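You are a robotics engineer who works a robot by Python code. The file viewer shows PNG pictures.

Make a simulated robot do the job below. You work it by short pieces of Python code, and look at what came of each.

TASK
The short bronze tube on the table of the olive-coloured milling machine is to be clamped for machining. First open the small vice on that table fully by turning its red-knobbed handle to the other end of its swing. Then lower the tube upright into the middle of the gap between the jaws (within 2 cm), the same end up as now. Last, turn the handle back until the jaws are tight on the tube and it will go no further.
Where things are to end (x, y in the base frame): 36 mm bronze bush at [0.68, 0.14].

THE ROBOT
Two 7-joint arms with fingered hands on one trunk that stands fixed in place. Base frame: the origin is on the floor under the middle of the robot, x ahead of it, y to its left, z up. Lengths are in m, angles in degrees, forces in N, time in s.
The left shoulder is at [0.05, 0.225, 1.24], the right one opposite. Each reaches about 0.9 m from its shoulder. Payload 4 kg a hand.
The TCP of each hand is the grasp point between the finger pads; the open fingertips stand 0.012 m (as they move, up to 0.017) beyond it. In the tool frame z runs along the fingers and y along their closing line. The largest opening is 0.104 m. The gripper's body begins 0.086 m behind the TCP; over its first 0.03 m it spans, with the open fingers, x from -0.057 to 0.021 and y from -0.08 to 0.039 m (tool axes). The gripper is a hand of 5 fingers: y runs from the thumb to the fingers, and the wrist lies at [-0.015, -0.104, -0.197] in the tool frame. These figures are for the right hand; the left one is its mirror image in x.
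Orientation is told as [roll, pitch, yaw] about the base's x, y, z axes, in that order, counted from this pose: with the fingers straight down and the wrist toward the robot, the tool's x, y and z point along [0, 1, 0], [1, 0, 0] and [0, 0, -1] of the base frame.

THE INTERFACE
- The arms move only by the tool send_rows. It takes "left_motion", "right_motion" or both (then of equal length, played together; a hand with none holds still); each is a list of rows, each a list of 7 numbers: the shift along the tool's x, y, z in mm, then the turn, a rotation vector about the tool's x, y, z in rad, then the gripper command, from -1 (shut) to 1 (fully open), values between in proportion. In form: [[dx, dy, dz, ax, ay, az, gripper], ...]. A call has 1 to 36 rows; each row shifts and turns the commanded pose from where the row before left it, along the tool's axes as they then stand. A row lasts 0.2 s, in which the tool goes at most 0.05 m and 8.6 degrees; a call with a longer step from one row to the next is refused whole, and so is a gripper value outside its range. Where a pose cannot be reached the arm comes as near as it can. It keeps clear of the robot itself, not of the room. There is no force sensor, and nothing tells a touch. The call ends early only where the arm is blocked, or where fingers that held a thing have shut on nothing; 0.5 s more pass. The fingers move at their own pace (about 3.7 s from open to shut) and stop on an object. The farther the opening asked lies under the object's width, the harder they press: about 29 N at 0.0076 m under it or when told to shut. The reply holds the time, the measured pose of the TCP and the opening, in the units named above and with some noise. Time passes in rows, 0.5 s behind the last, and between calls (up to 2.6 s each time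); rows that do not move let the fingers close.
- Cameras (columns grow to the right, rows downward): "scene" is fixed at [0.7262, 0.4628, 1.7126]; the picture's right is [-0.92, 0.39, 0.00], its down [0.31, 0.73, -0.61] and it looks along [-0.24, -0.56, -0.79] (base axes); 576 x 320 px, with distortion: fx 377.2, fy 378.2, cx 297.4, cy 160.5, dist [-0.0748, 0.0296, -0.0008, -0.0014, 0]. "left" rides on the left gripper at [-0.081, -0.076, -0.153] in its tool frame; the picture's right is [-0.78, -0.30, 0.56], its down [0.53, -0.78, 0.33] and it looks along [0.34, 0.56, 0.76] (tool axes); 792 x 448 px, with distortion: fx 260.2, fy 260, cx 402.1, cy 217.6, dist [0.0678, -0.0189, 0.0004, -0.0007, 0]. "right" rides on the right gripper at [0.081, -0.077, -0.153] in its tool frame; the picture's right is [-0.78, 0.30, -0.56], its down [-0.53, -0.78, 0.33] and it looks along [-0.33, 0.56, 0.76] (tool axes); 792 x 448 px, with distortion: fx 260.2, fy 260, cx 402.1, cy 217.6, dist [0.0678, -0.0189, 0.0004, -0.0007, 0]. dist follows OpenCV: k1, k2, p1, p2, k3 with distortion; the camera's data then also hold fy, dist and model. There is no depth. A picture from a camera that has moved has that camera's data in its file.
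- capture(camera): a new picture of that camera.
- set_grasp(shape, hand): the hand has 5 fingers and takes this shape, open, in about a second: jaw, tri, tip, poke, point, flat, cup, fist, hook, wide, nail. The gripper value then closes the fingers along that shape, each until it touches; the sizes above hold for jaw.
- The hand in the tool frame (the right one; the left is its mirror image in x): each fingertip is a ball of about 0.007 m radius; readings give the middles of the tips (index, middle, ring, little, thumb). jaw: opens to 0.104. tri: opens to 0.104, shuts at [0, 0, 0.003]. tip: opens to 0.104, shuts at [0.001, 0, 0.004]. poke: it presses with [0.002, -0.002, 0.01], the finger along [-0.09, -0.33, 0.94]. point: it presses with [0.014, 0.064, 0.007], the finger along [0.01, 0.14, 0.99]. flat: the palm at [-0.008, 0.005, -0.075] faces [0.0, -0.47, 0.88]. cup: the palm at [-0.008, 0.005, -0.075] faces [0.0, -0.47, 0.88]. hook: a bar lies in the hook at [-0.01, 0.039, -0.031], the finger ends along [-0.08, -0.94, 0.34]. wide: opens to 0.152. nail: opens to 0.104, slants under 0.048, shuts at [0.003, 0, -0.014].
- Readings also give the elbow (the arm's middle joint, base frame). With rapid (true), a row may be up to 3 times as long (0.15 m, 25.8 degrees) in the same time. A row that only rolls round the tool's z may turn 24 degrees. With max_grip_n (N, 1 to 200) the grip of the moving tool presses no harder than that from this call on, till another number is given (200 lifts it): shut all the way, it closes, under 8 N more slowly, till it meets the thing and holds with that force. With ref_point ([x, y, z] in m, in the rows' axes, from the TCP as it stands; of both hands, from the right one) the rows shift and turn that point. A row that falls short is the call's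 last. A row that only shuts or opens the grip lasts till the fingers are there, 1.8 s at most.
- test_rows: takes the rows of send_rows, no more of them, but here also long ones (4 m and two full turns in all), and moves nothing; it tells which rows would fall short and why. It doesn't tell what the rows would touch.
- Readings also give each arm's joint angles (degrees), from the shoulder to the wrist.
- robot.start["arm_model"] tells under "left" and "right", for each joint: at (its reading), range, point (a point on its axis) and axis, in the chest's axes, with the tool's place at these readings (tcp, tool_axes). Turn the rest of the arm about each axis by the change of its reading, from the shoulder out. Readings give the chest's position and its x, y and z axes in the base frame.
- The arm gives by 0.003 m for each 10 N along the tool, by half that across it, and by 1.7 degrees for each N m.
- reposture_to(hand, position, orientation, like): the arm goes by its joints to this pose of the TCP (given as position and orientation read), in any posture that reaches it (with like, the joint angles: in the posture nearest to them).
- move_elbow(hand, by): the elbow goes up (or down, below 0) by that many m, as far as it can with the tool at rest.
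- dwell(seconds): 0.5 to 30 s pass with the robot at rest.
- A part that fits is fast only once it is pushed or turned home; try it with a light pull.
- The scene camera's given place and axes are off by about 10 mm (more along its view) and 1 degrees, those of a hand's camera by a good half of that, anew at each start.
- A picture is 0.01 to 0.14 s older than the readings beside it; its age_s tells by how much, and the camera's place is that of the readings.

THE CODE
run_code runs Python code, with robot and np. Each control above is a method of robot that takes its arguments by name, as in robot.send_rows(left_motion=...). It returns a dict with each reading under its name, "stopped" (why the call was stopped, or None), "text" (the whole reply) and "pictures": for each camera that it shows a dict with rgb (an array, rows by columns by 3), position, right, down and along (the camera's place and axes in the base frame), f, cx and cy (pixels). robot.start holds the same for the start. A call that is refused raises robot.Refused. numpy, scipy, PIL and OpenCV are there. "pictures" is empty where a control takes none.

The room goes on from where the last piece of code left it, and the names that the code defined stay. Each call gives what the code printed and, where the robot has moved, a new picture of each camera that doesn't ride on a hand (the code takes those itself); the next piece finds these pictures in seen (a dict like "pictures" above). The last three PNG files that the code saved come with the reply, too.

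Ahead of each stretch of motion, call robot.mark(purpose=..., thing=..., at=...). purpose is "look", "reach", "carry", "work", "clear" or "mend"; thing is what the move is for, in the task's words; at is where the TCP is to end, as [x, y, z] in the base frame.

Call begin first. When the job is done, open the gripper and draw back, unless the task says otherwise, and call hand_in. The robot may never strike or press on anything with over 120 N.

Request:
begin()

```text
The code runs in /workdir/runs/start0.
clock: 0.0
left_position: [0.5561, 0.2791, 1.2923]
left_orientation: [0.0, 0.1, 1.7]
left_finger_gap: 0.1036
left_shape: jaw
left_fingertips: [[-0.0062, 0.0583, 0.0031], [0.0104, 0.0595, 0.0035], [0.0283, 0.0594, -0.0004], [0.0425, 0.057, -0.0188], [-0.0001, -0.0593, 0.0015]]
left_joint angles: [96.9, 50.1, -55.2, 97.7, 71.7, -103.3, 41.1]
left_elbow: [0.2834, 0.4838, 1.2809]
right_position: [0.6291, -0.1807, 1.2433]
right_orientation: [-0.1, 0.0, 1.8]
right_finger_gap: 0.1035
right_shape: jaw
right_fingertips: [[0.006, 0.0585, 0.0031], [-0.011, 0.0588, 0.0034], [-0.0283, 0.0591, -0.0001], [-0.0433, 0.0571, -0.0186], [0.0001, -0.0593, 0.0017]]
right_joint angles: [86.6, 31.7, -49.5, 88.4, 55.9, -102.1, 39.2]
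right_elbow: [0.3562, -0.3955, 1.2342]
chest position: [-0.0003, -0.0006, 1.2406]
chest axes: [[1.0, 0.0, 0.0], [0.0, 1.0, 0.0], [0.0, 0.0, 1.0]]
at 0 s; pictures: scene
```

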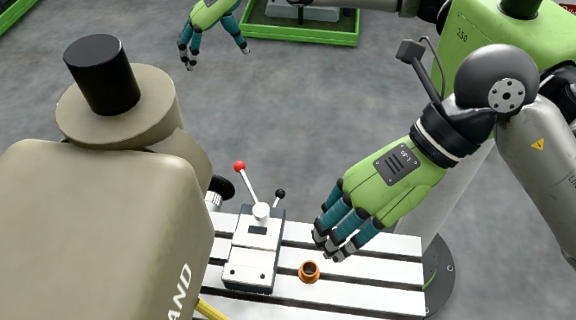

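```python
from PIL import Image
import cv2, json
print(robot.start.keys())
print(robot.start['text'])
print(json.dumps(robot.start['arm_model'],default=lambda o:np.array(o).tolist()))
P={}
for c in ['scene','left','right']:
    r=robot.capture(camera=c)
    p=r['pictures'][c]; P[c]=p
    print(c,{k:v for k,v in p.items() if k!='rgb'})
    im=Image.fromarray(p['rgb']); im=im.resize((im.width*2,im.height*2),Image.LANCZOS) if c!='scene' else im.resize((im.width*3,im.height*3),Image.LANCZOS)
    im.save(f'{c}0.png')
```

```text
dict_keys(['stopped', 'text', 'clock', 'left_position', 'left_orientation', 'left_finger_gap', 'left_shape', 'left_fingertips', 'left_joint angles', 'left_elbow', 'right_position', 'right_orientation', 'right_finger_gap', 'right_shape', 'right_fingertips', 'right_joint angles', 'right_elbow', 'chest position', 'chest axes', 'pictures', 'arm_model'])
clock: 0.0
left_position: [0.5561, 0.2791, 1.2923]
left_orientation: [0.0, 0.1, 1.7]
left_finger_gap: 0.1036
left_shape: jaw
left_fingertips: [[-0.0062, 0.0583, 0.0031], [0.0104, 0.0595, 0.0035], [0.0283, 0.0594, -0.0004], [0.0425, 0.057, -0.0188], [-0.0001, -0.0593, 0.0015]]
left_joint angles: [96.9, 50.1, -55.2, 97.7, 71.7, -103.3, 41.1]
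left_elbow: [0.2834, 0.4838, 1.2809]
right_position: [0.6291, -0.1807, 1.2433]
right_orientation: [-0.1, 0.0, 1.8]
right_finger_gap: 0.1035
right_shape: jaw
right_fingertips: [[0.006, 0.0585, 0.0031], [-0.011, 0.0588, 0.0034], [-0.0283, 0.0591, -0.0001], [-0.0433, 0.0571, -0.0186], [0.0001, -0.0593, 0.0017]]
right_joint angles: [86.6, 31.7, -49.5, 88.4, 55.9, -102.1, 39.2]
right_elbow: [0.3562, -0.3955, 1.2342]
chest position: [-0.0003, -0.0006, 1.2406]
chest axes: [[1.0, 0.0, 0.0], [0.0, 1.0, 0.0], [0.0, 0.0, 1.0]]
{"left": {"at": [96.92, 50.08, -55.24, 97.74, 71.66, -103.34, 41.13], "range": [[-66.0, 170.0], [-23.0, 147.0], [-147.0, 147.0], [2.0, 144.0], [-164.0, 164.0], [-115.0, 115.0], [-172.0, 172.0]], "point": [[0.05, 0.155, 0.0], [0.05, 0.225, 0.0], [0.1169, 0.3055, 0.0081], [0.2841, 0.4829, 0.0399], [0.3474, 0.4306, 0.1093], [0.452, 0.2902, 0.2497], [0.4851, 0.2911, 0.2057]], "axis": [[0.0, -1.0, 0.0], [-0.1206, 0.0, 0.9927], [-0.6371, -0.7669, -0.0774], [0.5331, -0.3659, -0.7628], [-0.4659, 0.6257, -0.6257], [-0.5026, -0.7691, -0.3949], [-0.6011, -0.0174, 0.799]], "slides": [false, false, false, false, false, false, false], "tcp": [0.5567, 0.2781, 0.0524], "tool_axes": [[-0.0301, 0.9995, -0.001], [0.9995, 0.0301, -0.0005], [-0.0005, -0.001, -1.0]]}, "right": {"at": [86.6, 31.74, -49.47, 88.4, 55.94, -102.08, 39.17], "range": [[-66.0, 170.0], [-23.0, 147.0], [-147.0, 147.0], [2.0, 144.0], [-164.0, 164.0], [-115.0, 115.0], [-172.0, 172.0]], "point": [[0.05, -0.155, 0.0], [0.05, -0.225, 0.0], [0.1391, -0.2802, -0.0053], [0.3559, -0.3962, -0.0051], [0.4213, -0.3404, 0.0593], [0.5248, -0.1987, 0.1992], [0.5579, -0.1977, 0.1553]], "axis": [[0.0, -1.0, 0.0], [-0.0593, 0.0, -0.9982], [0.849, -0.526, -0.0504], [-0.2962, -0.5527, 0.779], [0.4612, 0.6314, 0.6234], [0.527,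 -0.7602, 0.38], [0.6015, 0.0178, -0.7986]], "slides": [false, false, false, false, false, false, false], "tcp": [0.6288, -0.1806, 0.002], "tool_axes": [[-0.0294, 0.9996, 0.0001], [0.9996, 0.0294, 0.0], [0.0, 0.0001, -1.0]]}}
scene {'position': array([0.7262, 0.4628, 1.7126]), 'right': array([-0.9218,  0.3877,  0.    ]), 'down': array([ 0.3068,  0.7296, -0.6112]), 'along': array([-0.2369, -0.5634, -0.7915]), 'f': 377.2, 'cx': 297.4, 'cy': 160.5, 'fy': 378.2, 'dist': array([-0.0748,  0.0296, -0.0008, -0.0014,  0.    ]), 'model': 'radial', 'age_s': 0.026}
left {'position': array([0.4835, 0.194 , 1.445 ]), 'right': array([-0.2716, -0.785 , -0.5567]), 'down': array([-0.7929,  0.5103, -0.3329]), 'along': array([ 0.5455,  0.3511, -0.761 ]), 'f': 260.2, 'cx': 402.1, 'cy': 217.6, 'fy': 260.0, 'dist': array([ 0.0678, -0.0189,  0.0004, -0.0007,  0.    ]), 'model': 'radial', 'age_s': 0.017}
right {'position': array([ 0.5518, -0.1017,  1.3954]), 'right': array([ 0.3213, -0.7664,  0.5561]), 'down': array([-0.7597, -0.5593, -0.3319]), 'along': array([ 0.5654, -0.3159, -0.762 ]), 'f': 260.2, 'cx': 402.1, 'cy': 217.6, 'fy': 260.0, 'dist': array([ 0.0678, -0.0189,  0.0004, -0.0007,  0.    ]), 'model': 'radial', 'age_s': 0.039}
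at 0 s; pictures: scene0.png, left0.png, right0.png
```

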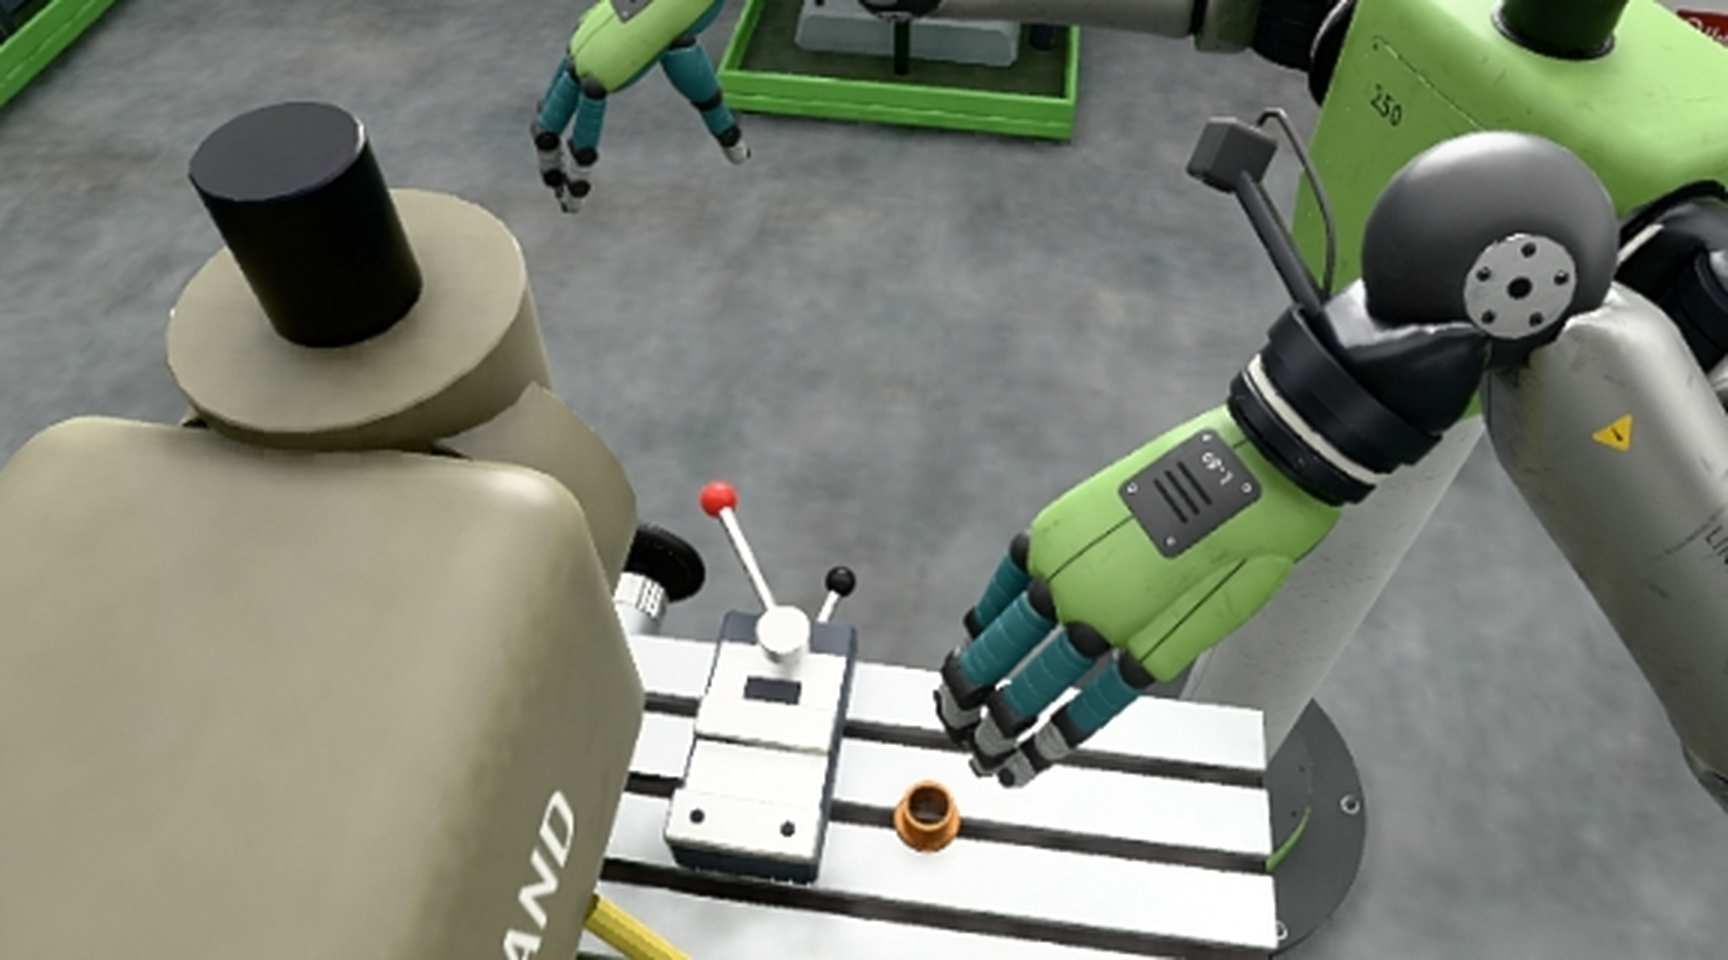

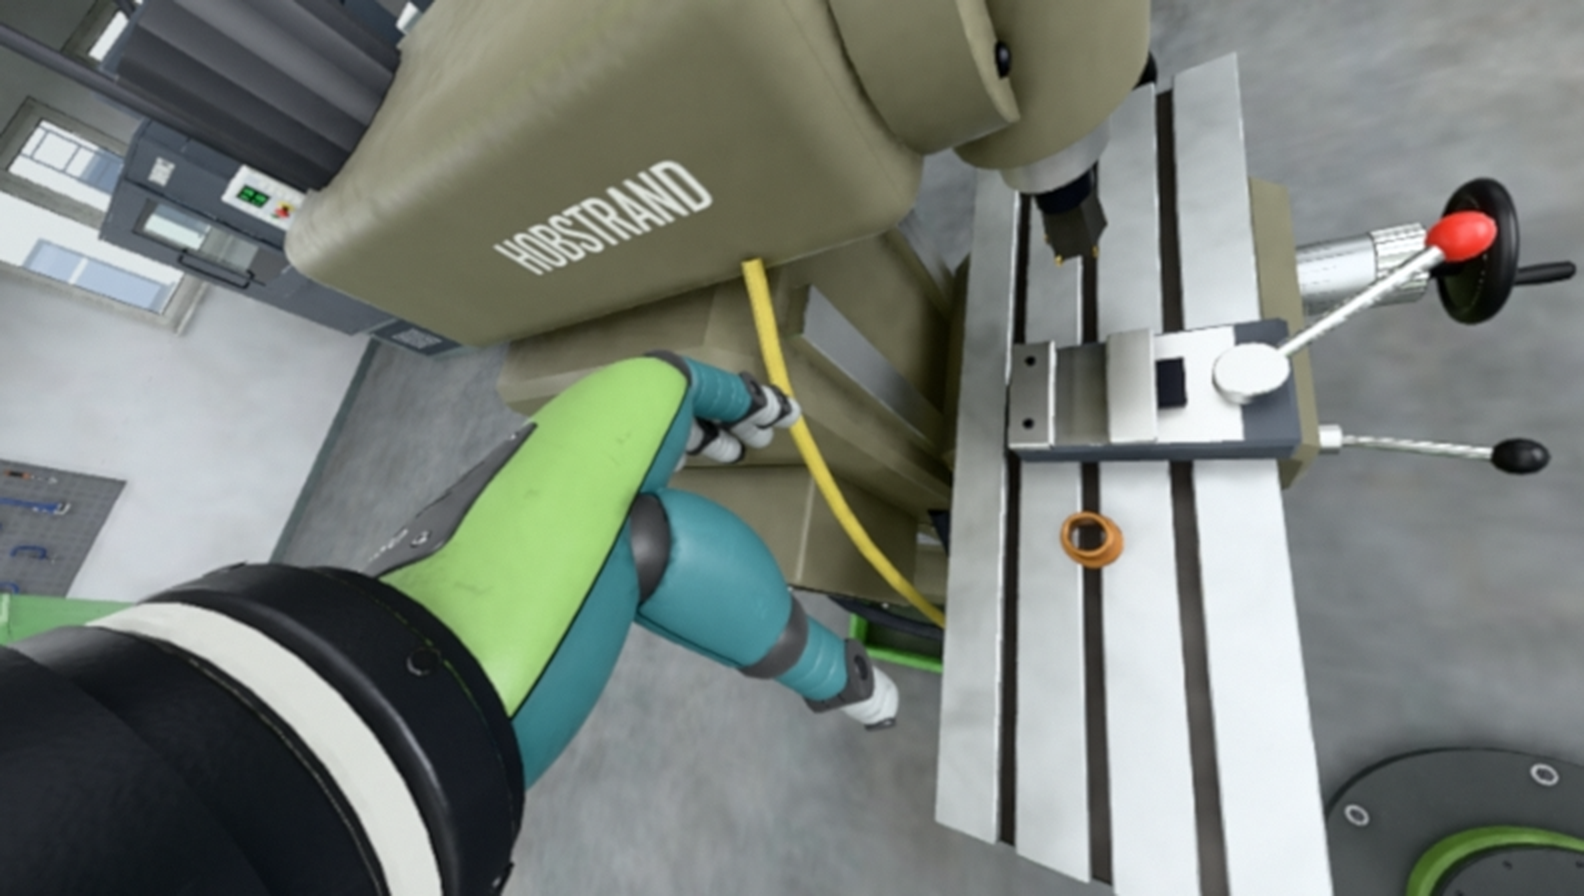

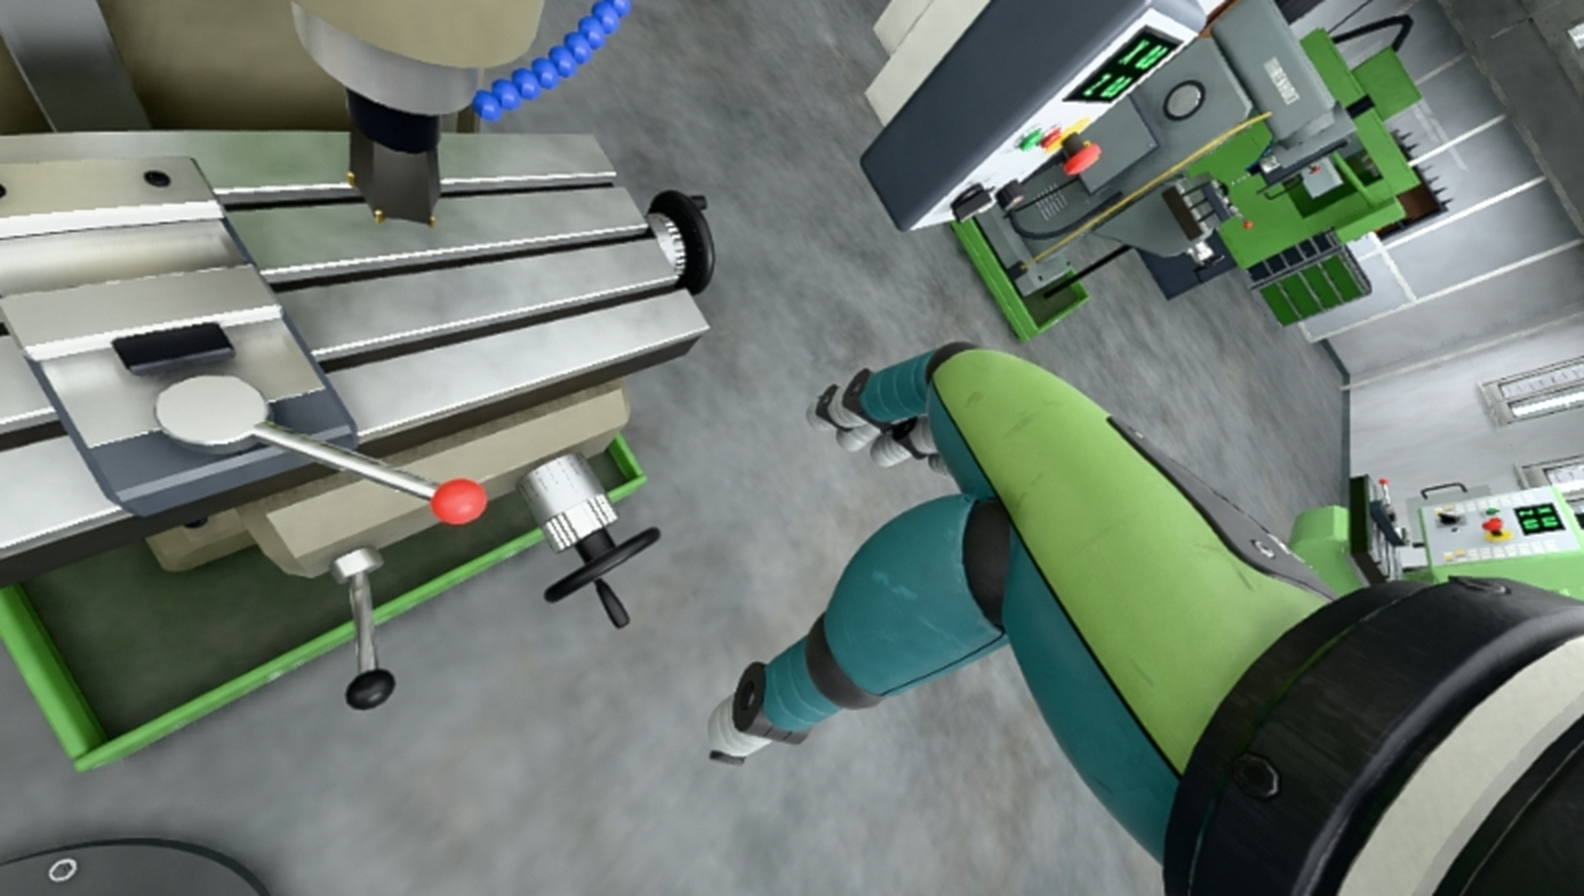

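```python
from PIL import ImageDraw
def K(p): return np.array([[p['f'],0,p['cx']],[0,p.get('fy',p['f']),p['cy']],[0,0,1.]])
def Rc(p): return np.array([p['right'],p['down'],p['along']]).T
def ray(p,uv):
    n=cv2.undistortPointsIter(np.array([[uv]],float),K(p),np.array(p['dist'],float),None,None,(3,50,1e-9))[0,0]
    d=Rc(p)@np.array([n[0],n[1],1]); return np.array(p['position']),d/np.linalg.norm(d)
def proj(p,X):
    X=np.atleast_2d(np.array(X,float)); Y=(X-p['position'])@np.linalg.inv(Rc(p)).T
    return cv2.projectPoints(Y,np.zeros(3),np.zeros(3),K(p),np.array(p['dist'],float))[0][:,0]
def tri(obs):
    A=np.zeros((3,3));b=np.zeros(3)
    for p,uv in obs:
        o,d=ray(p,uv);M=np.eye(3)-np.outer(d,d);A+=M;b+=M@o
    X=np.linalg.solve(A,b)
    return X,[np.round(proj(p,X)[0]-uv,1) for p,uv in obs]
def onz(p,uv,z):
    o,d=ray(p,uv);return o+d*(z-o[2])/d[2]
def crop(p,box,s,name,pts=None,step=10):
    x0,y0,x1,y1=box
    im=Image.fromarray(p['rgb']).crop(box).resize(((x1-x0)*s,(y1-y0)*s),Image.BICUBIC)
    d=ImageDraw.Draw(im)
    for x in range((x0//step+1)*step,x1,step):
        X=(x-x0+.5)*s; d.line([(X,0),(X,8)],fill='yellow'); d.text((X+2,8),str(x),fill='yellow')
        for y in range((y0//step+1)*step,y1,step):
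            Y=(y-y0+.5)*s; d.line([(X-2,Y),(X+2,Y)],fill='cyan');d.line([(X,Y-2),(X,Y+2)],fill='cyan')
    for y in range((y0//step+1)*step,y1,step):
        Y=(y-y0+.5)*s; d.line([(0,Y),(8,Y)],fill='yellow'); d.text((10,Y-5),str(y),fill='yellow')
    if pts is not None:
        for u,v in pts:
            X=(u-x0+.5)*s;Y=(v-y0+.5)*s; d.ellipse([X-2,Y-2,X+2,Y+2],outline='magenta',fill='magenta')
    im.save(name)
crop(P['scene'],(190,145,350,305),7,'a.png')
crop(P['left'],(490,90,790,300),5,'b.png')
crop(P['right'],(0,60,280,370),4,'c.png')
```

```text
at 0 s; pictures: a.png, b.png, c.png
```

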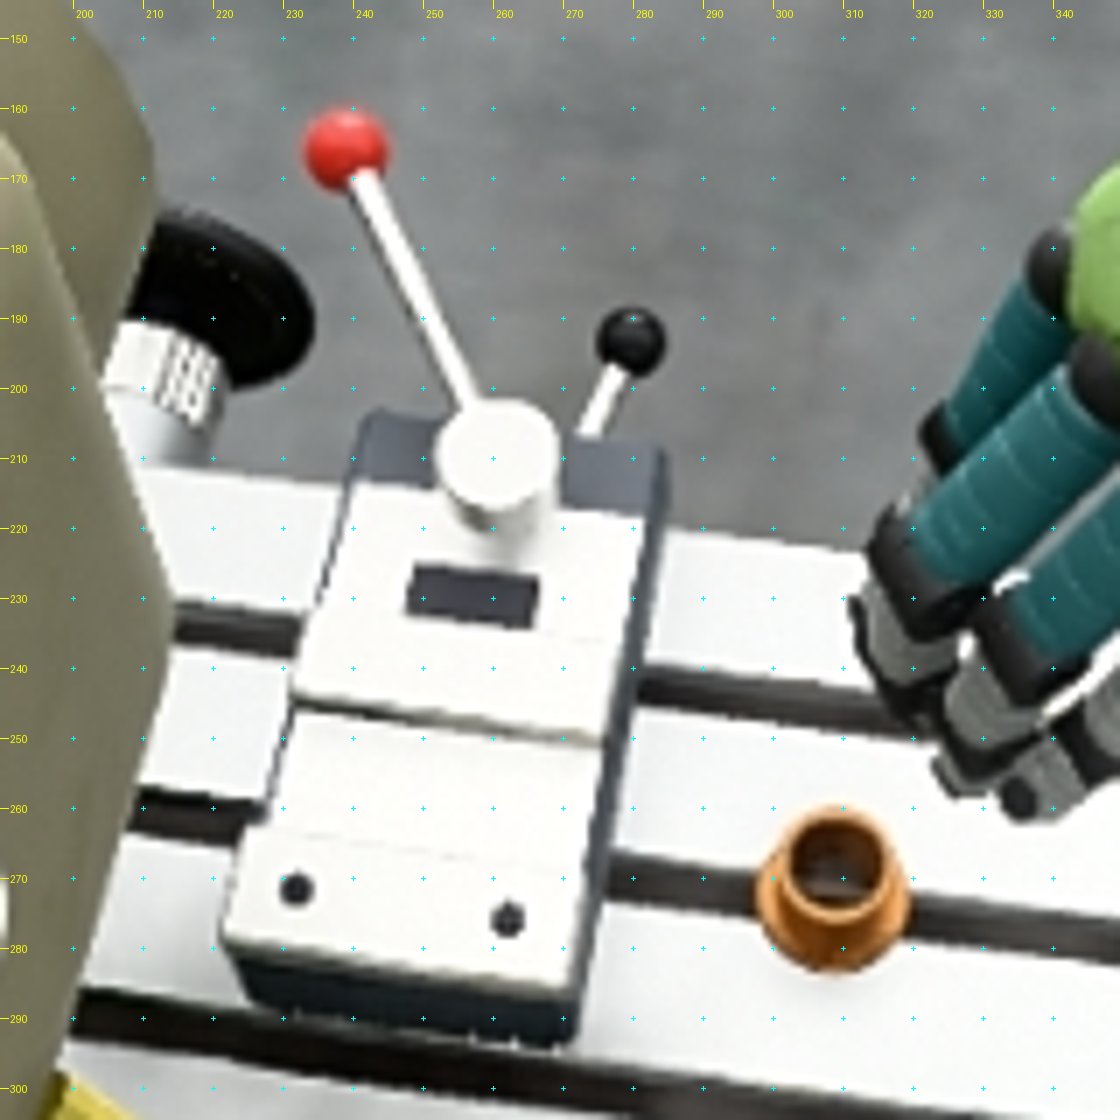

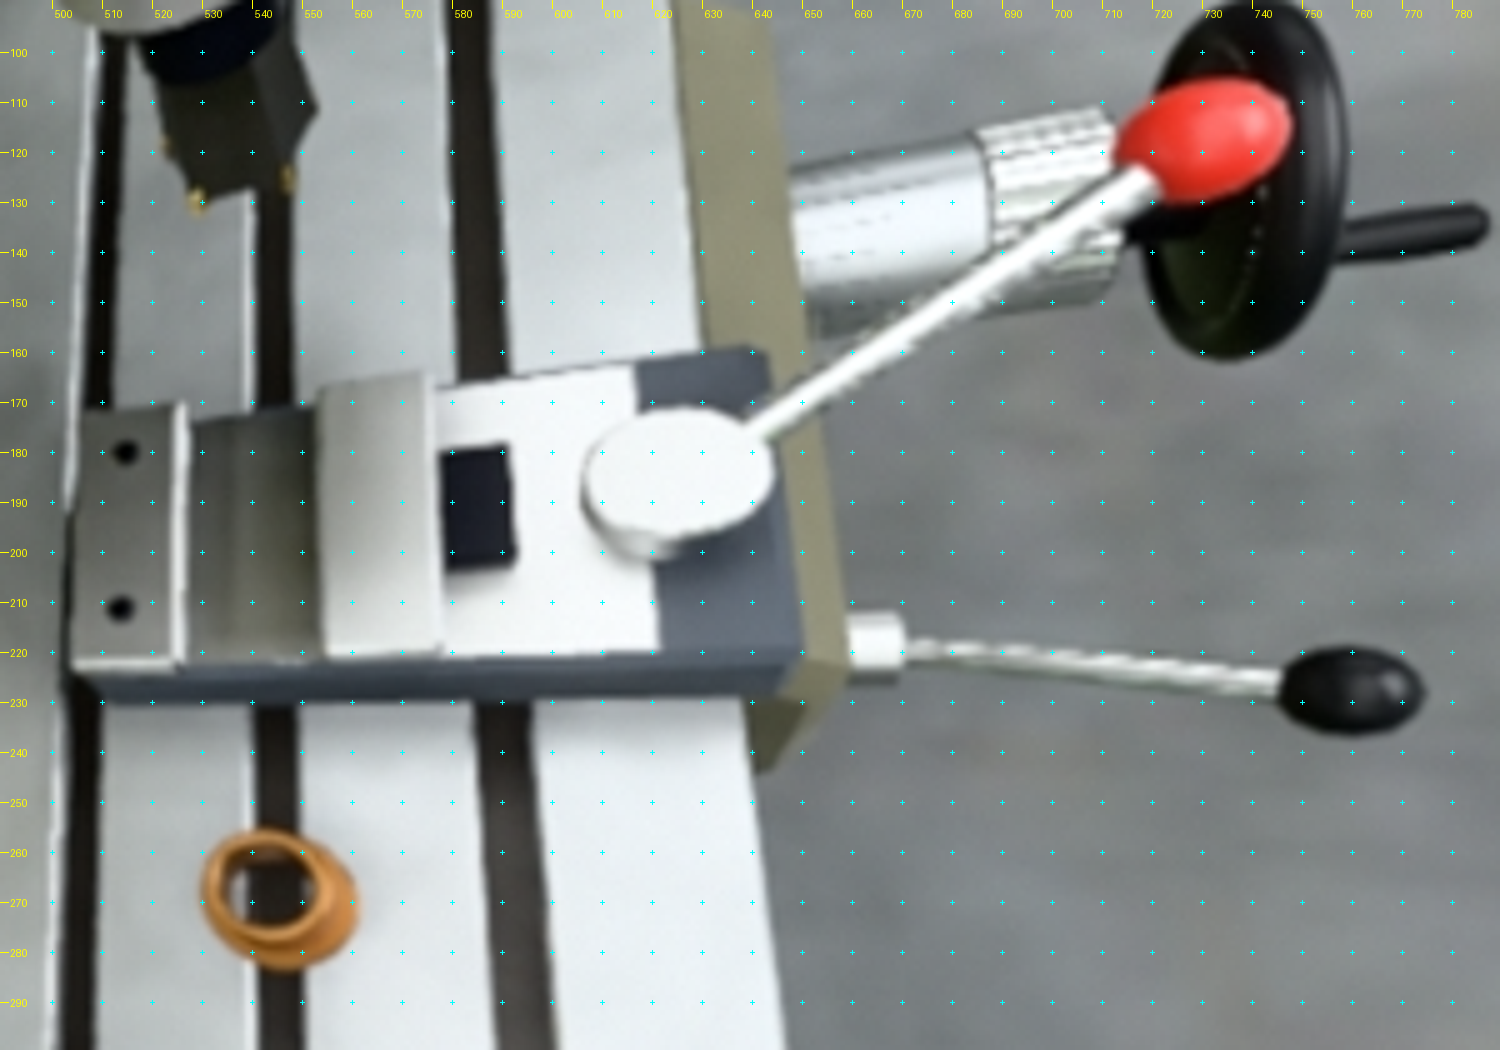

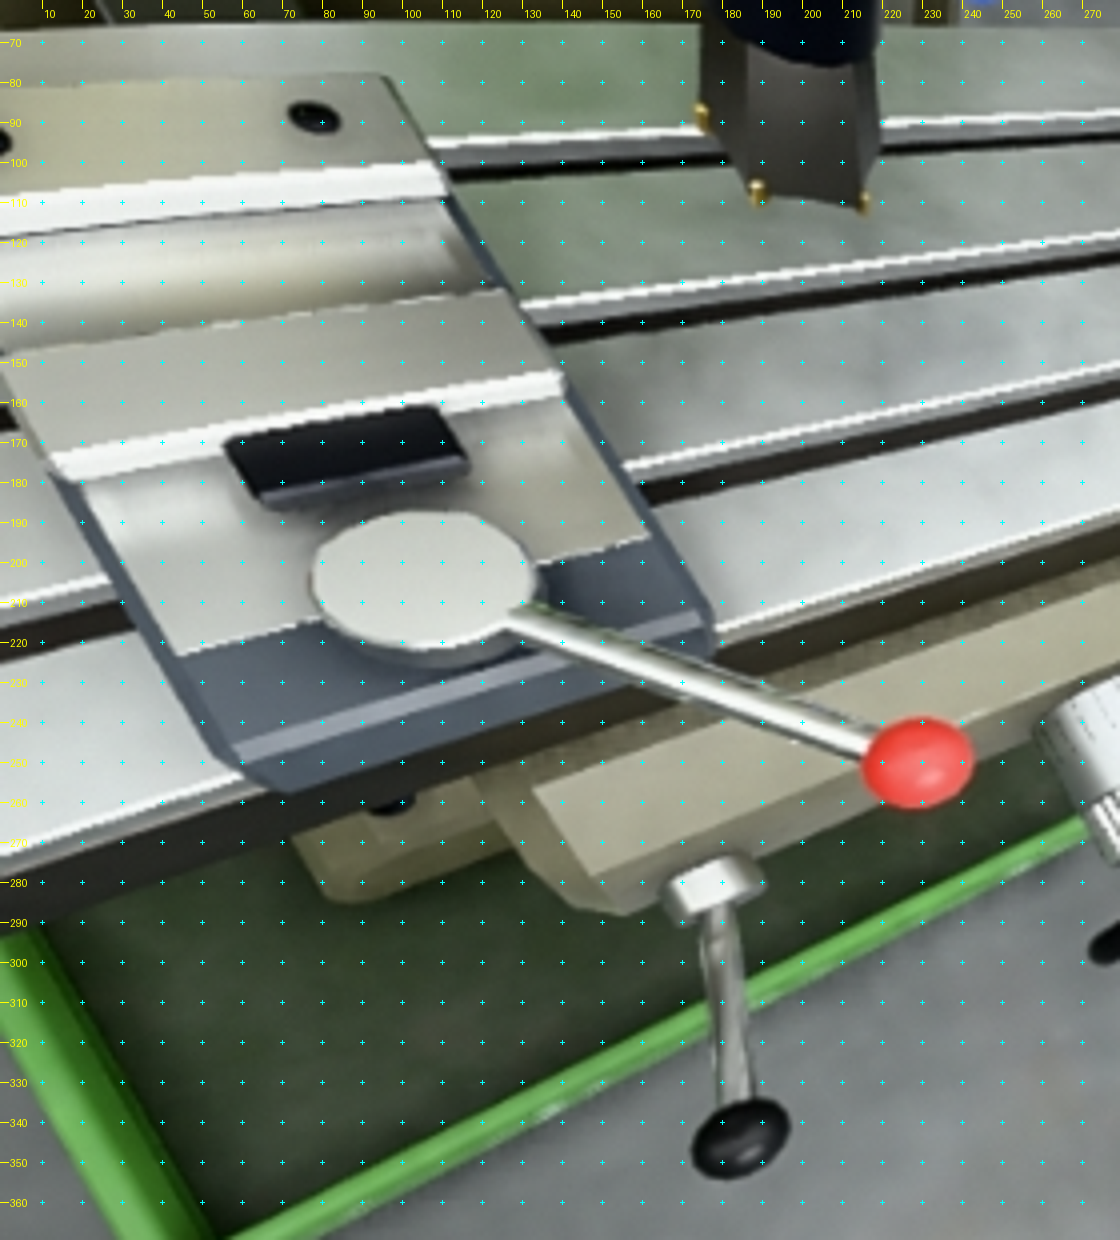

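```python
S,L,Rr=P['scene'],P['left'],P['right']
F={
'red':dict(scene=(238.9,166.0),left=(729.6,118.0),right=(229,250)),
'black':dict(scene=(279.7,193.4),left=(759.3,227.7),right=(184.6,344)),
'hub':dict(scene=(260.6,209.2),left=(625.3,183.8),right=(105.8,204.5)),
'holeFar':dict(scene=(231.8,271.6),left=(514.6,180),right=(78,88.7)),
'holeNear':dict(scene=(262.1,275.8),left=(513.6,211.2)),
'tubetop':dict(scene=(308.9,267.8),left=(543,266.5)),
'mj_far':dict(scene=(231.3,243.6),left=(552.6,166.7),right=(125.5,131.5)),
'mj_near':dict(scene=(275.8,249.7),left=(555,221)),
'plate_far':dict(scene=(239.6,213.2),left=(616.3,162.5),right=(162,193.5)),
'plate_near':dict(scene=(281.8,218.3),left=(621.6,219.5),right=(44,223.5)),
'blk_far':dict(scene=(248.7,225),left=(591,178.2),right=(116,173)),
'blk_near':dict(scene=(266.7,227),left=(592.5,202),right=(64,184)),
'fj_backfar':dict(scene=(221.3,277.8),left=(506,171.5),right=(96,78.5)),
'fj_backnear':dict(scene=(270.7,285.3),left=(504,221.5)),
'fj_frontfar':dict(scene=(224.7,262.2),left=(524.7,170),right=(108.5,99.8)),
'fj_frontnear':dict(scene=(273.3,268.7),left=(524,221.3)),
}
np.set_printoptions(precision=4,suppress=True,linewidth=160)
for k,v in F.items():
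    X,e=tri([(P[c],uv) for c,uv in v.items()]);print(k,X,e)
    if len(v)==3: print('      LR',tri([(P[c],v[c]) for c in ['left','right']]))
```

```text
red [ 0.6463 -0.064   1.0169] [array([1.8, 1.6]), array([ 9.3, -0.6]), array([ 3.8, -5.9])]
      LR (array([ 0.6463, -0.0628,  1.0108]), [array([6.1, 3.1]), array([ 2.6, -5.2])])
black [ 0.545  -0.0842  0.8157] [array([1.7, 0.4]), array([9.2, 2.5]), array([ 5. , -8.5])]
      LR (array([ 0.5429, -0.083 ,  0.8142]), [array([9.2, 4.3]), array([ 3.2, -7.4])])
hub [0.635  0.0552 1.0059] [array([2.4, 0.9]), array([5.8, 1. ]), array([ 7.1, -7. ])]
      LR (array([0.6333, 0.0573, 1.0035]), [array([4.9, 3.5]), array([ 4. , -6.1])])
holeFar [0.7321 0.1641 1.0018] [array([3.4, 1.1]), array([3. , 0.7]), array([ 7.1, -5.4])]
      LR (array([0.7295, 0.1664, 1.0006]), [array([2.7, 2.8]), array([ 2.9, -5.1])])
holeNear [0.6845 0.1945 1.0072] [array([1.2, 0.8]), array([ 0.6, -1.5])]
tubetop [0.5905 0.2043 0.9808] [array([0.8, 0.4]), array([ 0.3, -1.1])]
mj_far [0.7172 0.1059 1.0002] [array([2.5, 1.3]), array([4.3, 0.7]), array([ 5.3, -5.7])]
      LR (array([0.7165, 0.1084, 0.9965]), [array([3.2, 3. ]), array([ 3. , -5.1])])
mj_near [0.64   0.1527 1.0026] [array([1.4, 0.9]), array([ 0.9, -2. ])]
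plate_far [0.6781 0.0369 0.9861] [array([2.8, 1.4]), array([5.4, 0.1]), array([ 5.8, -5.9])]
      LR (array([0.6766, 0.0394, 0.9822]), [array([4.1, 3.1]), array([ 2.9, -5. ])])
plate_near [0.598  0.0826 0.9866] [array([2.2, 0.7]), array([6.3, 1.8]), array([ 8. , -8.2])]
      LR (array([0.5964, 0.0844, 0.9841]), [array([5.5, 4. ]), array([ 5. , -7.2])])
blk_far [0.6701 0.0774 0.9972] [array([2.6, 1.2]), array([4.7, 0.5]), array([ 6. , -5.8])]
      LR (array([0.6688, 0.0797, 0.994 ]), [array([3.6, 2.9]), array([ 3.2, -5. ])])
blk_near [0.6362 0.0962 0.9969] [array([2.7, 1.1]), array([5.2, 0.7]), array([ 7.2, -6.8])]
      LR (array([0.6346, 0.0987, 0.9935]), [array([4.1, 3.3]), array([ 4. , -5.8])])
fj_backfar [0.7558 0.1673 1.0005] [array([2.8, 1.1]), array([3.3, 1.2]), array([ 5.9, -5.8])]
      LR (array([0.7542, 0.1696, 0.9986]), [array([2.8, 3. ]), array([ 2.9, -5.4])])
fj_backnear [0.6762 0.2169 1.0059] [array([0.7, 0.5]), array([ 0.3, -0.9])]
fj_frontfar [0.7398 0.1409 1.0015] [array([3.3, 1.6]), array([3.5, 0.1]), array([ 5.8, -5.2])]
      LR (array([0.7385, 0.1441, 0.9978]), [array([2.5, 2.6]), array([ 2.6, -4.5])])
fj_frontnear [0.6597 0.1899 1.0086] [array([1.1, 0.7]), array([ 0.6, -1.5])]
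at 0 s; pictures: none, as the robot has not moved
```

```python
from scipy.spatial.transform import Rotation as Rot
R0=np.array([[0,1,0],[1,0,0],[0,0,-1.]]).T
def Rtool(o): return Rot.from_euler('xyz',o,degrees=True).as_matrix()@R0
def pose(r,h): return np.array(r[h+'_position']),Rtool(r[h+'_orientation'])
def tips(r,h):
    p,R=pose(r,h); return p+np.array(r[h+'_fingertips'])@R.T
st=robot.start
print(Rtool(st['left_orientation']))
for h in ['left','right']:
    print(h,proj(S,tips(st,h)),proj(P[h],tips(st,h)))
crop(S,(165,10,265,80),10,'a1.png',proj(S,tips(st,'right')))
crop(S,(295,200,395,270),10,'a2.png',proj(S,tips(st,'left')))
def stack(names,out,vert=True):
    ims=[Image.open(n) for n in names]
    W=max(i.width for i in ims) if vert else sum(i.width for i in ims)
    H=sum(i.height for i in ims) if vert else max(i.height for i in ims)
    o=Image.new('RGB',(W,H));t=0
    for i in ims:
        o.paste(i,(0,t) if vert else (t,0)); t+=i.height if vert else i.width
    o.save(out)
stack(['a1.png','a2.png'],'a.png')
crop(L,(320,160,480,380),6,'b.png',proj(L,tips(st,'left')))
crop(Rr,(330,160,490,395),6,'c.png',proj(Rr,tips(st,'right')))
```

```text
[[-0.0297  0.9996 -0.0017]
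 [ 0.9996  0.0297 -0.0001]
 [-0.     -0.0017 -1.    ]]
left [[321.4828 230.8431]
 [326.6776 242.5143]
 [333.807  253.6374]
 [342.771  256.7729]
 [403.3657 200.0623]] [[387.7125 204.6694]
 [373.0442 214.3635]
 [355.0129 223.9255]
 [327.7703 228.2224]
 [431.0776 361.0391]]
right [[191.1101  65.9179]
 [188.8695  61.2097]
 [186.235   55.0062]
 [183.3389  43.0286]
 [246.0153  48.327 ]] [[416.218  203.6119]
 [431.148  214.4114]
 [448.5649 223.4761]
 [476.6804 227.9027]
 [371.0846 360.6844]]
at 0 s; pictures: a.png, b.png, c.png
```

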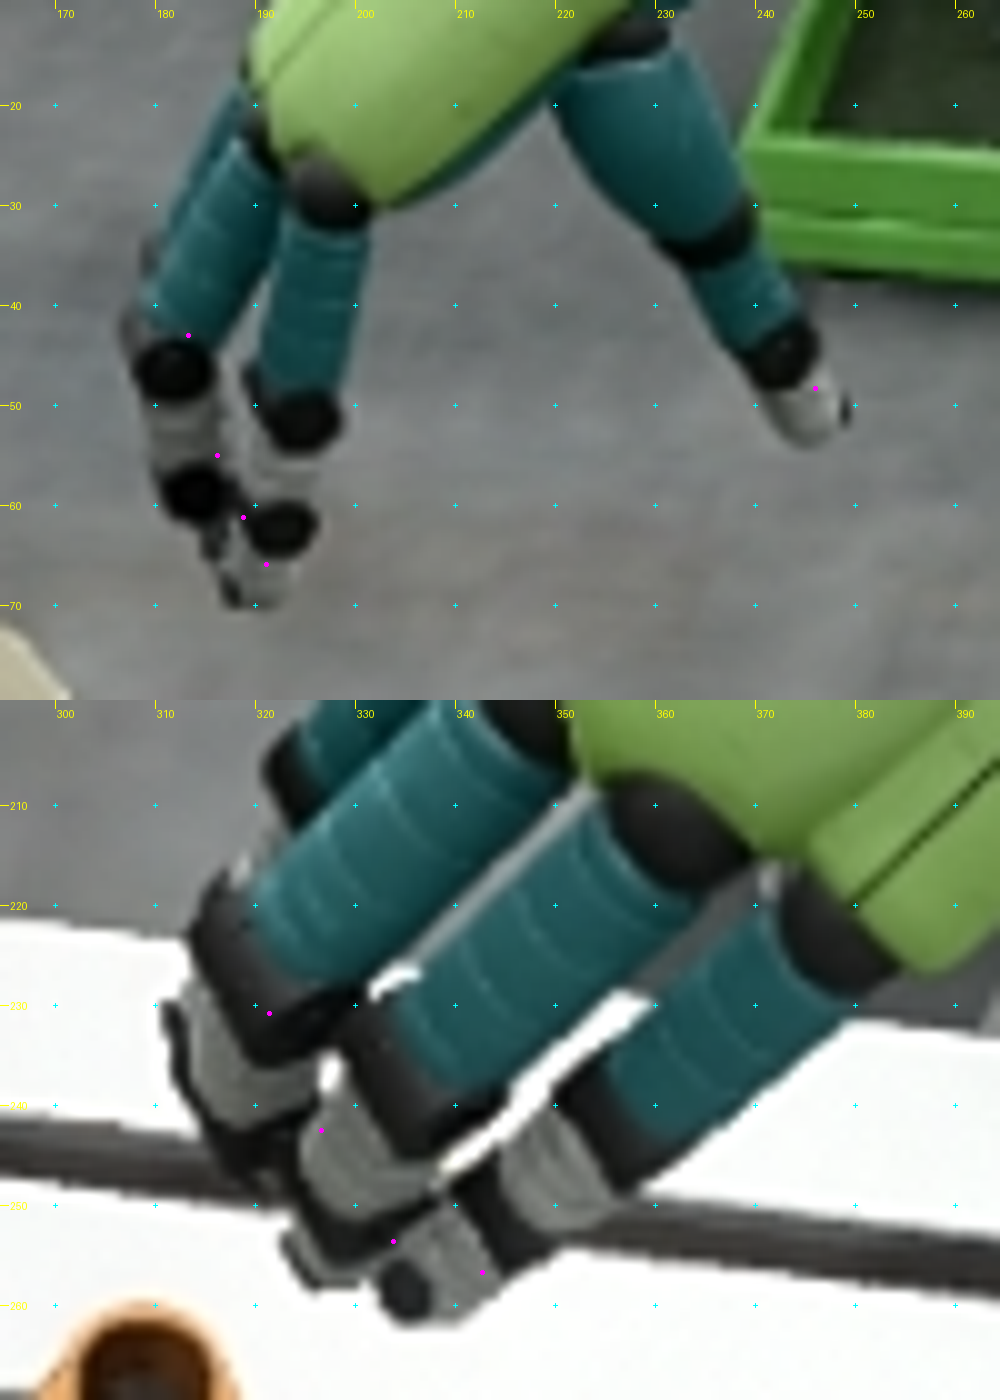

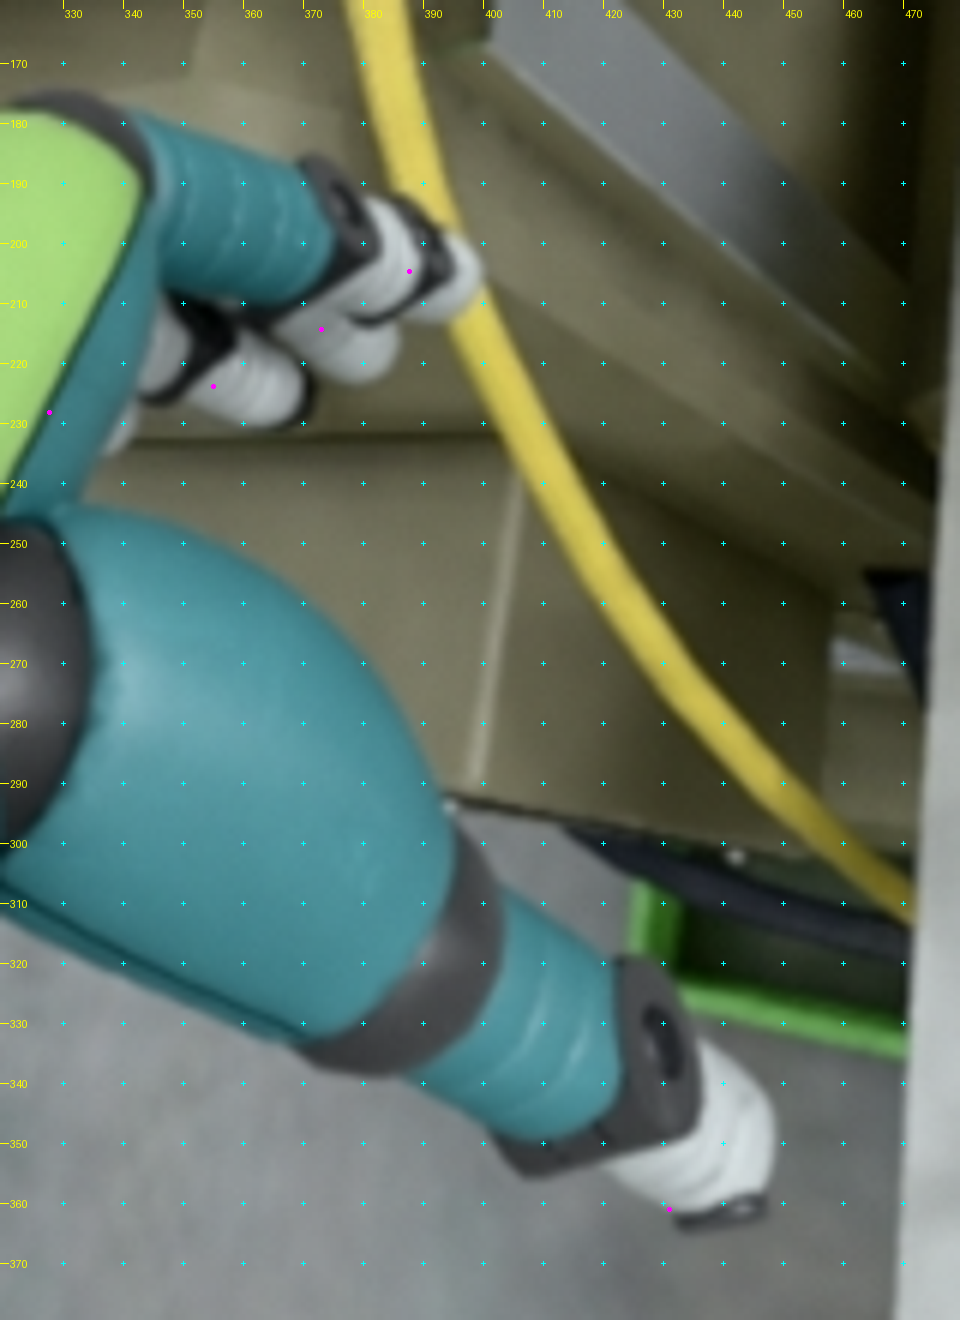

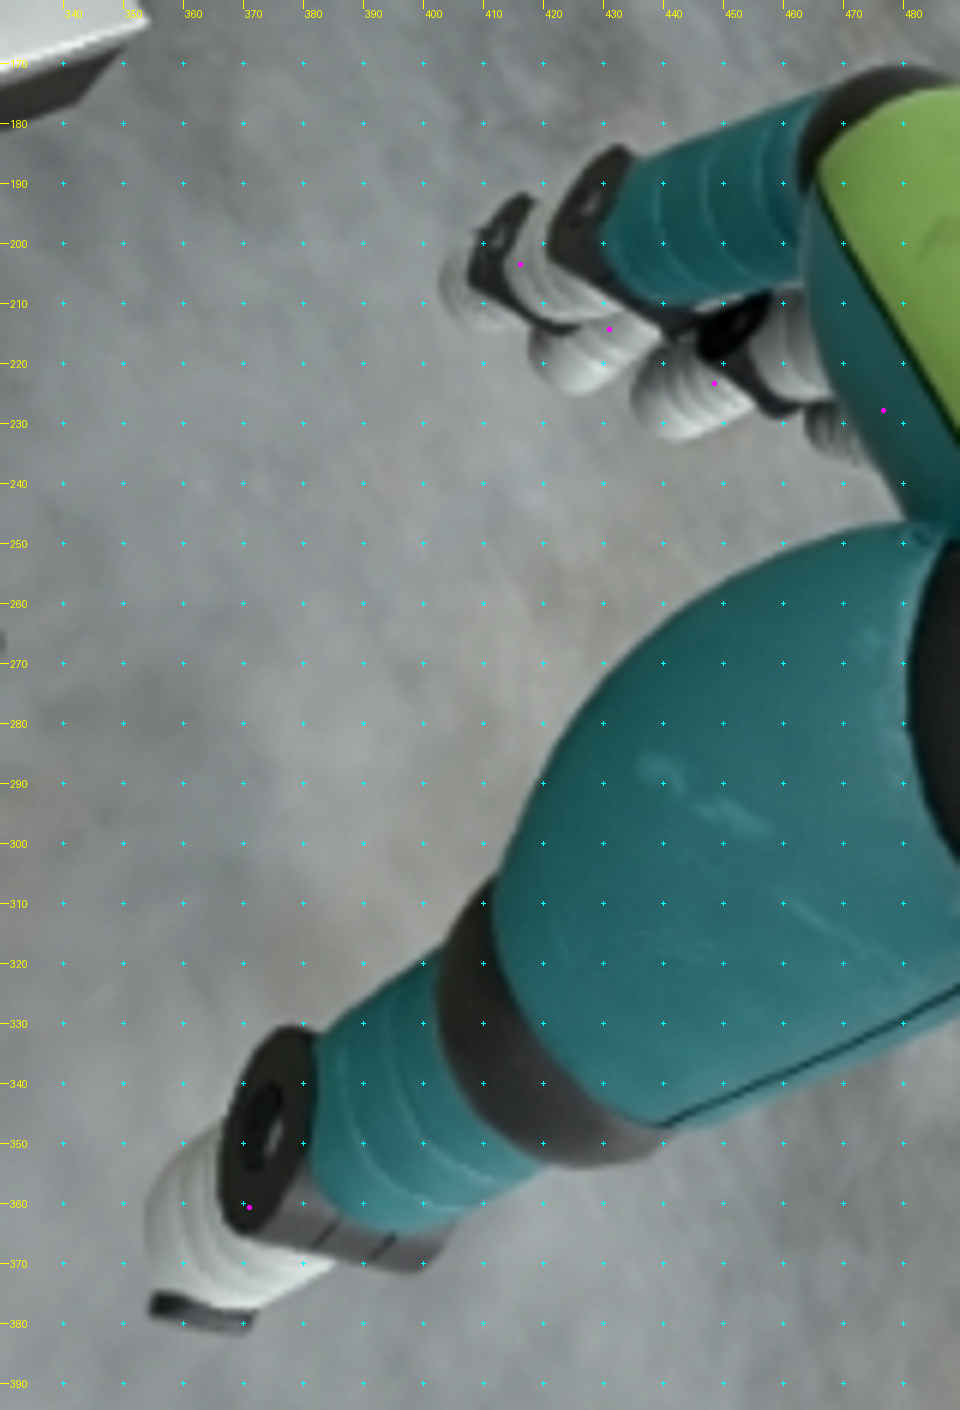

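```python
from scipy.optimize import least_squares
CAMS=['scene','left','right']
def corr(p,c,D):
    d=D[c]; R=Rc(p); U,_,Vt=np.linalg.svd(R); R=U@Vt
    q=dict(p); q['position']=np.array(p['position'])+R@d[:3]
    R2=R@Rot.from_rotvec(d[3:]).as_matrix()
    q['right'],q['down'],q['along']=R2.T
    return q
OBS=[]  # (name, cam, pic, uv, sigma)
for k,v in F.items():
    for c,uv in v.items(): OBS.append((k,c,P[c],uv,0.5 if k in('red','black','hub','holeFar','holeNear','tubetop') else 1.0))
KN=[] # known pts
tl,tr=tips(st,'left'),tips(st,'right')
for i,uv in [(0,(392.5,205.5)),(1,(378.3,215.5)),(2,(362.5,223)),(4,(435.5,349.5))]: KN.append((tl[i],'left',L,uv,1.5))
for i,uv in [(0,(410.5,206.5)),(1,(425.5,217)),(2,(442.8,224.7)),(4,(366,364))]: KN.append((tr[i],'right',Rr,uv,1.5))
KN+= [(tr[4],'scene',S,(245.2,50.5),.8),(tr[0],'scene',S,(190,66.7),.8),(tl[3],'scene',S,(337.5,256.5),1.5),(tl[2],'scene',S,(328,252.5),1.5)]
SAMEZ=[['holeFar','holeNear','fj_backfar','fj_backnear','fj_frontfar','fj_frontnear','mj_far','mj_near'],['plate_far','plate_near'],['blk_far','blk_near']]
def BA(verbose=True,extra=None):
    names=sorted({o[0] for o in OBS})
    X0=[]
    for n in names:
        ob=[(o[2],o[3]) for o in OBS if o[0]==n]
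        X0.append(tri(ob)[0] if len(ob)>1 else onz(*ob[0],1.0))
    def un(x): return {c:x[6*i:6*i+6] for i,c in enumerate(CAMS)},{n:x[18+3*i:21+3*i] for i,n in enumerate(names)}
    def res(x):
        D,X=un(x);r=[];cache={}
        def cp(p,c):
            if id(p) not in cache: cache[id(p)]=corr(p,c,D)
            return cache[id(p)]
        for n,c,p,uv,s in OBS: r+=list((proj(cp(p,c),X[n])[0]-uv)/s)
        for Y,c,p,uv,s in KN: r+=list((proj(cp(p,c),Y)[0]-uv)/s)
        for g in SAMEZ:
            z=np.array([X[n][2] for n in g]); r+=list((z-z.mean())/0.0007)
        for c in CAMS:
            k=1 if c=='scene' else .6
            r+=list(D[c][:3]/(k*np.array([.007,.007,.012])))+list(D[c][3:]/(k*np.radians(.7)))
        if extra: r+=list(extra(X))
        return np.array(r)
    s=least_squares(res,np.r_[np.zeros(18),np.ravel(X0)],x_scale=0.01,loss='soft_l1',f_scale=2)
    D,X=un(s.x); C=np.linalg.inv(s.jac.T@s.jac); sd=np.sqrt(np.diag(C))
    if verbose:
        print('cost',s.cost,len(s.fun))
        for c in CAMS: print(c,D[c][:3]*1000,np.degrees(D[c][3:]))
        for i,n in enumerate(names): print(n,X[n],'+-',np.round(sd[18+3*i:21+3*i]*1000,1),[np.round(proj(corr(o[2],o[1],D),X[n])[0]-o[3],1).tolist() for o in OBS if o[0]==n])
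        print([(c,np.round(proj(corr(p,c,D),Y)[0]-uv,1).tolist()) for Y,c,p,uv,s_ in KN])
    return D,X
D,X=BA()
```

```text
cost 12.248101347754641 140
scene [ 2.5174  1.1661 -7.944 ] [ 0.2416  0.234  -0.5049]
left [ -4.8955  -1.1705 -13.4315] [-0.2878  0.3499  0.3168]
right [ 3.2915 -0.6373 -1.3426] [0.4513 0.3278 0.7332]
black [ 0.5417 -0.0846  0.8203] +- [2.1 2.1 6.3] [[0.1, -0.2], [-0.0, 0.1], [0.1, -0.1]]
blk_far [0.6691 0.0766 0.9998] +- [1.7 1.3 3.3] [[-0.1, 0.2], [-0.3, -0.2], [-0.1, 0.4]]
blk_near [0.635  0.0957 0.9997] +- [1.6 1.2 3.3] [[-0.0, 0.2], [0.1, -0.6], [-0.2, 0.1]]
fj_backfar [0.7557 0.1669 1.0036] +- [2.2 1.5 3.3] [[-0.7, -0.4], [0.8, 0.4], [-0.2, -0.6]]
fj_backnear [0.6713 0.2173 1.0037] +- [2.1 1.7 3.3] [[-0.5, -0.4], [-0.2, 0.5]]
fj_frontfar [0.7397 0.1409 1.0038] +- [2.1 1.4 3.3] [[0.1, 0.5], [0.3, -0.4], [-0.1, 0.1]]
fj_frontnear [0.6549 0.1893 1.0038] +- [2.  1.6 3.3] [[-0.2, 0.3], [0.2, 0.1]]
holeFar [0.7319 0.1644 1.0041] +- [1.9 1.2 3.3] [[0.2, 0.2], [-0.0, 0.2], [0.1, 0.1]]
holeNear [0.68   0.1943 1.0038] +- [1.8 1.2 3.3] [[-0.1, 0.1], [0.1, 0.1]]
hub [0.6332 0.0544 1.0094] +- [1.4 1.1 3. ] [[0.2, -0.2], [-0.1, 0.2], [0.1, -0.1]]
mj_far [0.7166 0.105  1.0036] +- [1.9 1.3 3.3] [[-0.5, -0.2], [0.6, -0.1], [-0.3, -0.4]]
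mj_near [0.6335 0.1522 1.0036] +- [2.  1.6 3.3] [[0.9, -0.7], [-0.5, -0.6]]
plate_far [0.6764 0.0362 0.9893] +- [1.8 1.3 3.4] [[0.6, 0.2], [-0.1, -0.1], [0.2, 0.1]]
plate_near [0.5963 0.082  0.9892] +- [1.6 1.2 3.4] [[-0.3, 0.0], [0.2, 0.0], [-0.1, -0.1]]
red [ 0.6441 -0.0654  1.0214] +- [1.4 1.2 3. ] [[0.0, 0.2], [0.0, -0.2], [-0.1, 0.1]]
tubetop [0.5836 0.204  0.9765] +- [1.7 1.3 4.1] [[-0.1, -0.0], [-0.0, 0.1]]
[('left', [-0.1, -0.0]), ('left', [0.1, -0.9]), ('left', [-1.2, 0.7]), ('left', [-0.1, -0.4]), ('right', [0.1, -0.1]), ('right', [0.1, -0.1]), ('right', [0.3, 1.0]), ('right', [-0.2, -0.0]), ('scene', [-0.4, -0.4]), ('scene', [0.3, 0.3]), ('scene', [-0.1, -0.5]), ('scene', [0.8, 0.5])]
at 0 s; pictures: none, as the robot has not moved
```

```python
def avgcap(c,n=6):
    ps=[robot.capture(camera=c)['pictures'][c] for _ in range(n)]
    q=dict(ps[-1]); q['rgb']=np.mean([p['rgb'].astype(float) for p in ps],0).round().astype(np.uint8)
    for k in ['position','right','down','along']: q[k]=np.mean([p[k] for p in ps],0)
    return q
r=robot.capture(camera='scene');print(r['text'])
crop(S,(290,252,328,290),18,'a1.png',step=5);crop(L,(526,250,564,288),18,'a2.png',step=5);stack(['a1.png','a2.png'],'a.png',False)
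crop(L,(470,0,650,140),7,'b.png')
crop(Rr,(140,0,370,190),6,'c.png')
```

```text
taken
at 0 s; pictures: a.png, b.png, c.png
```

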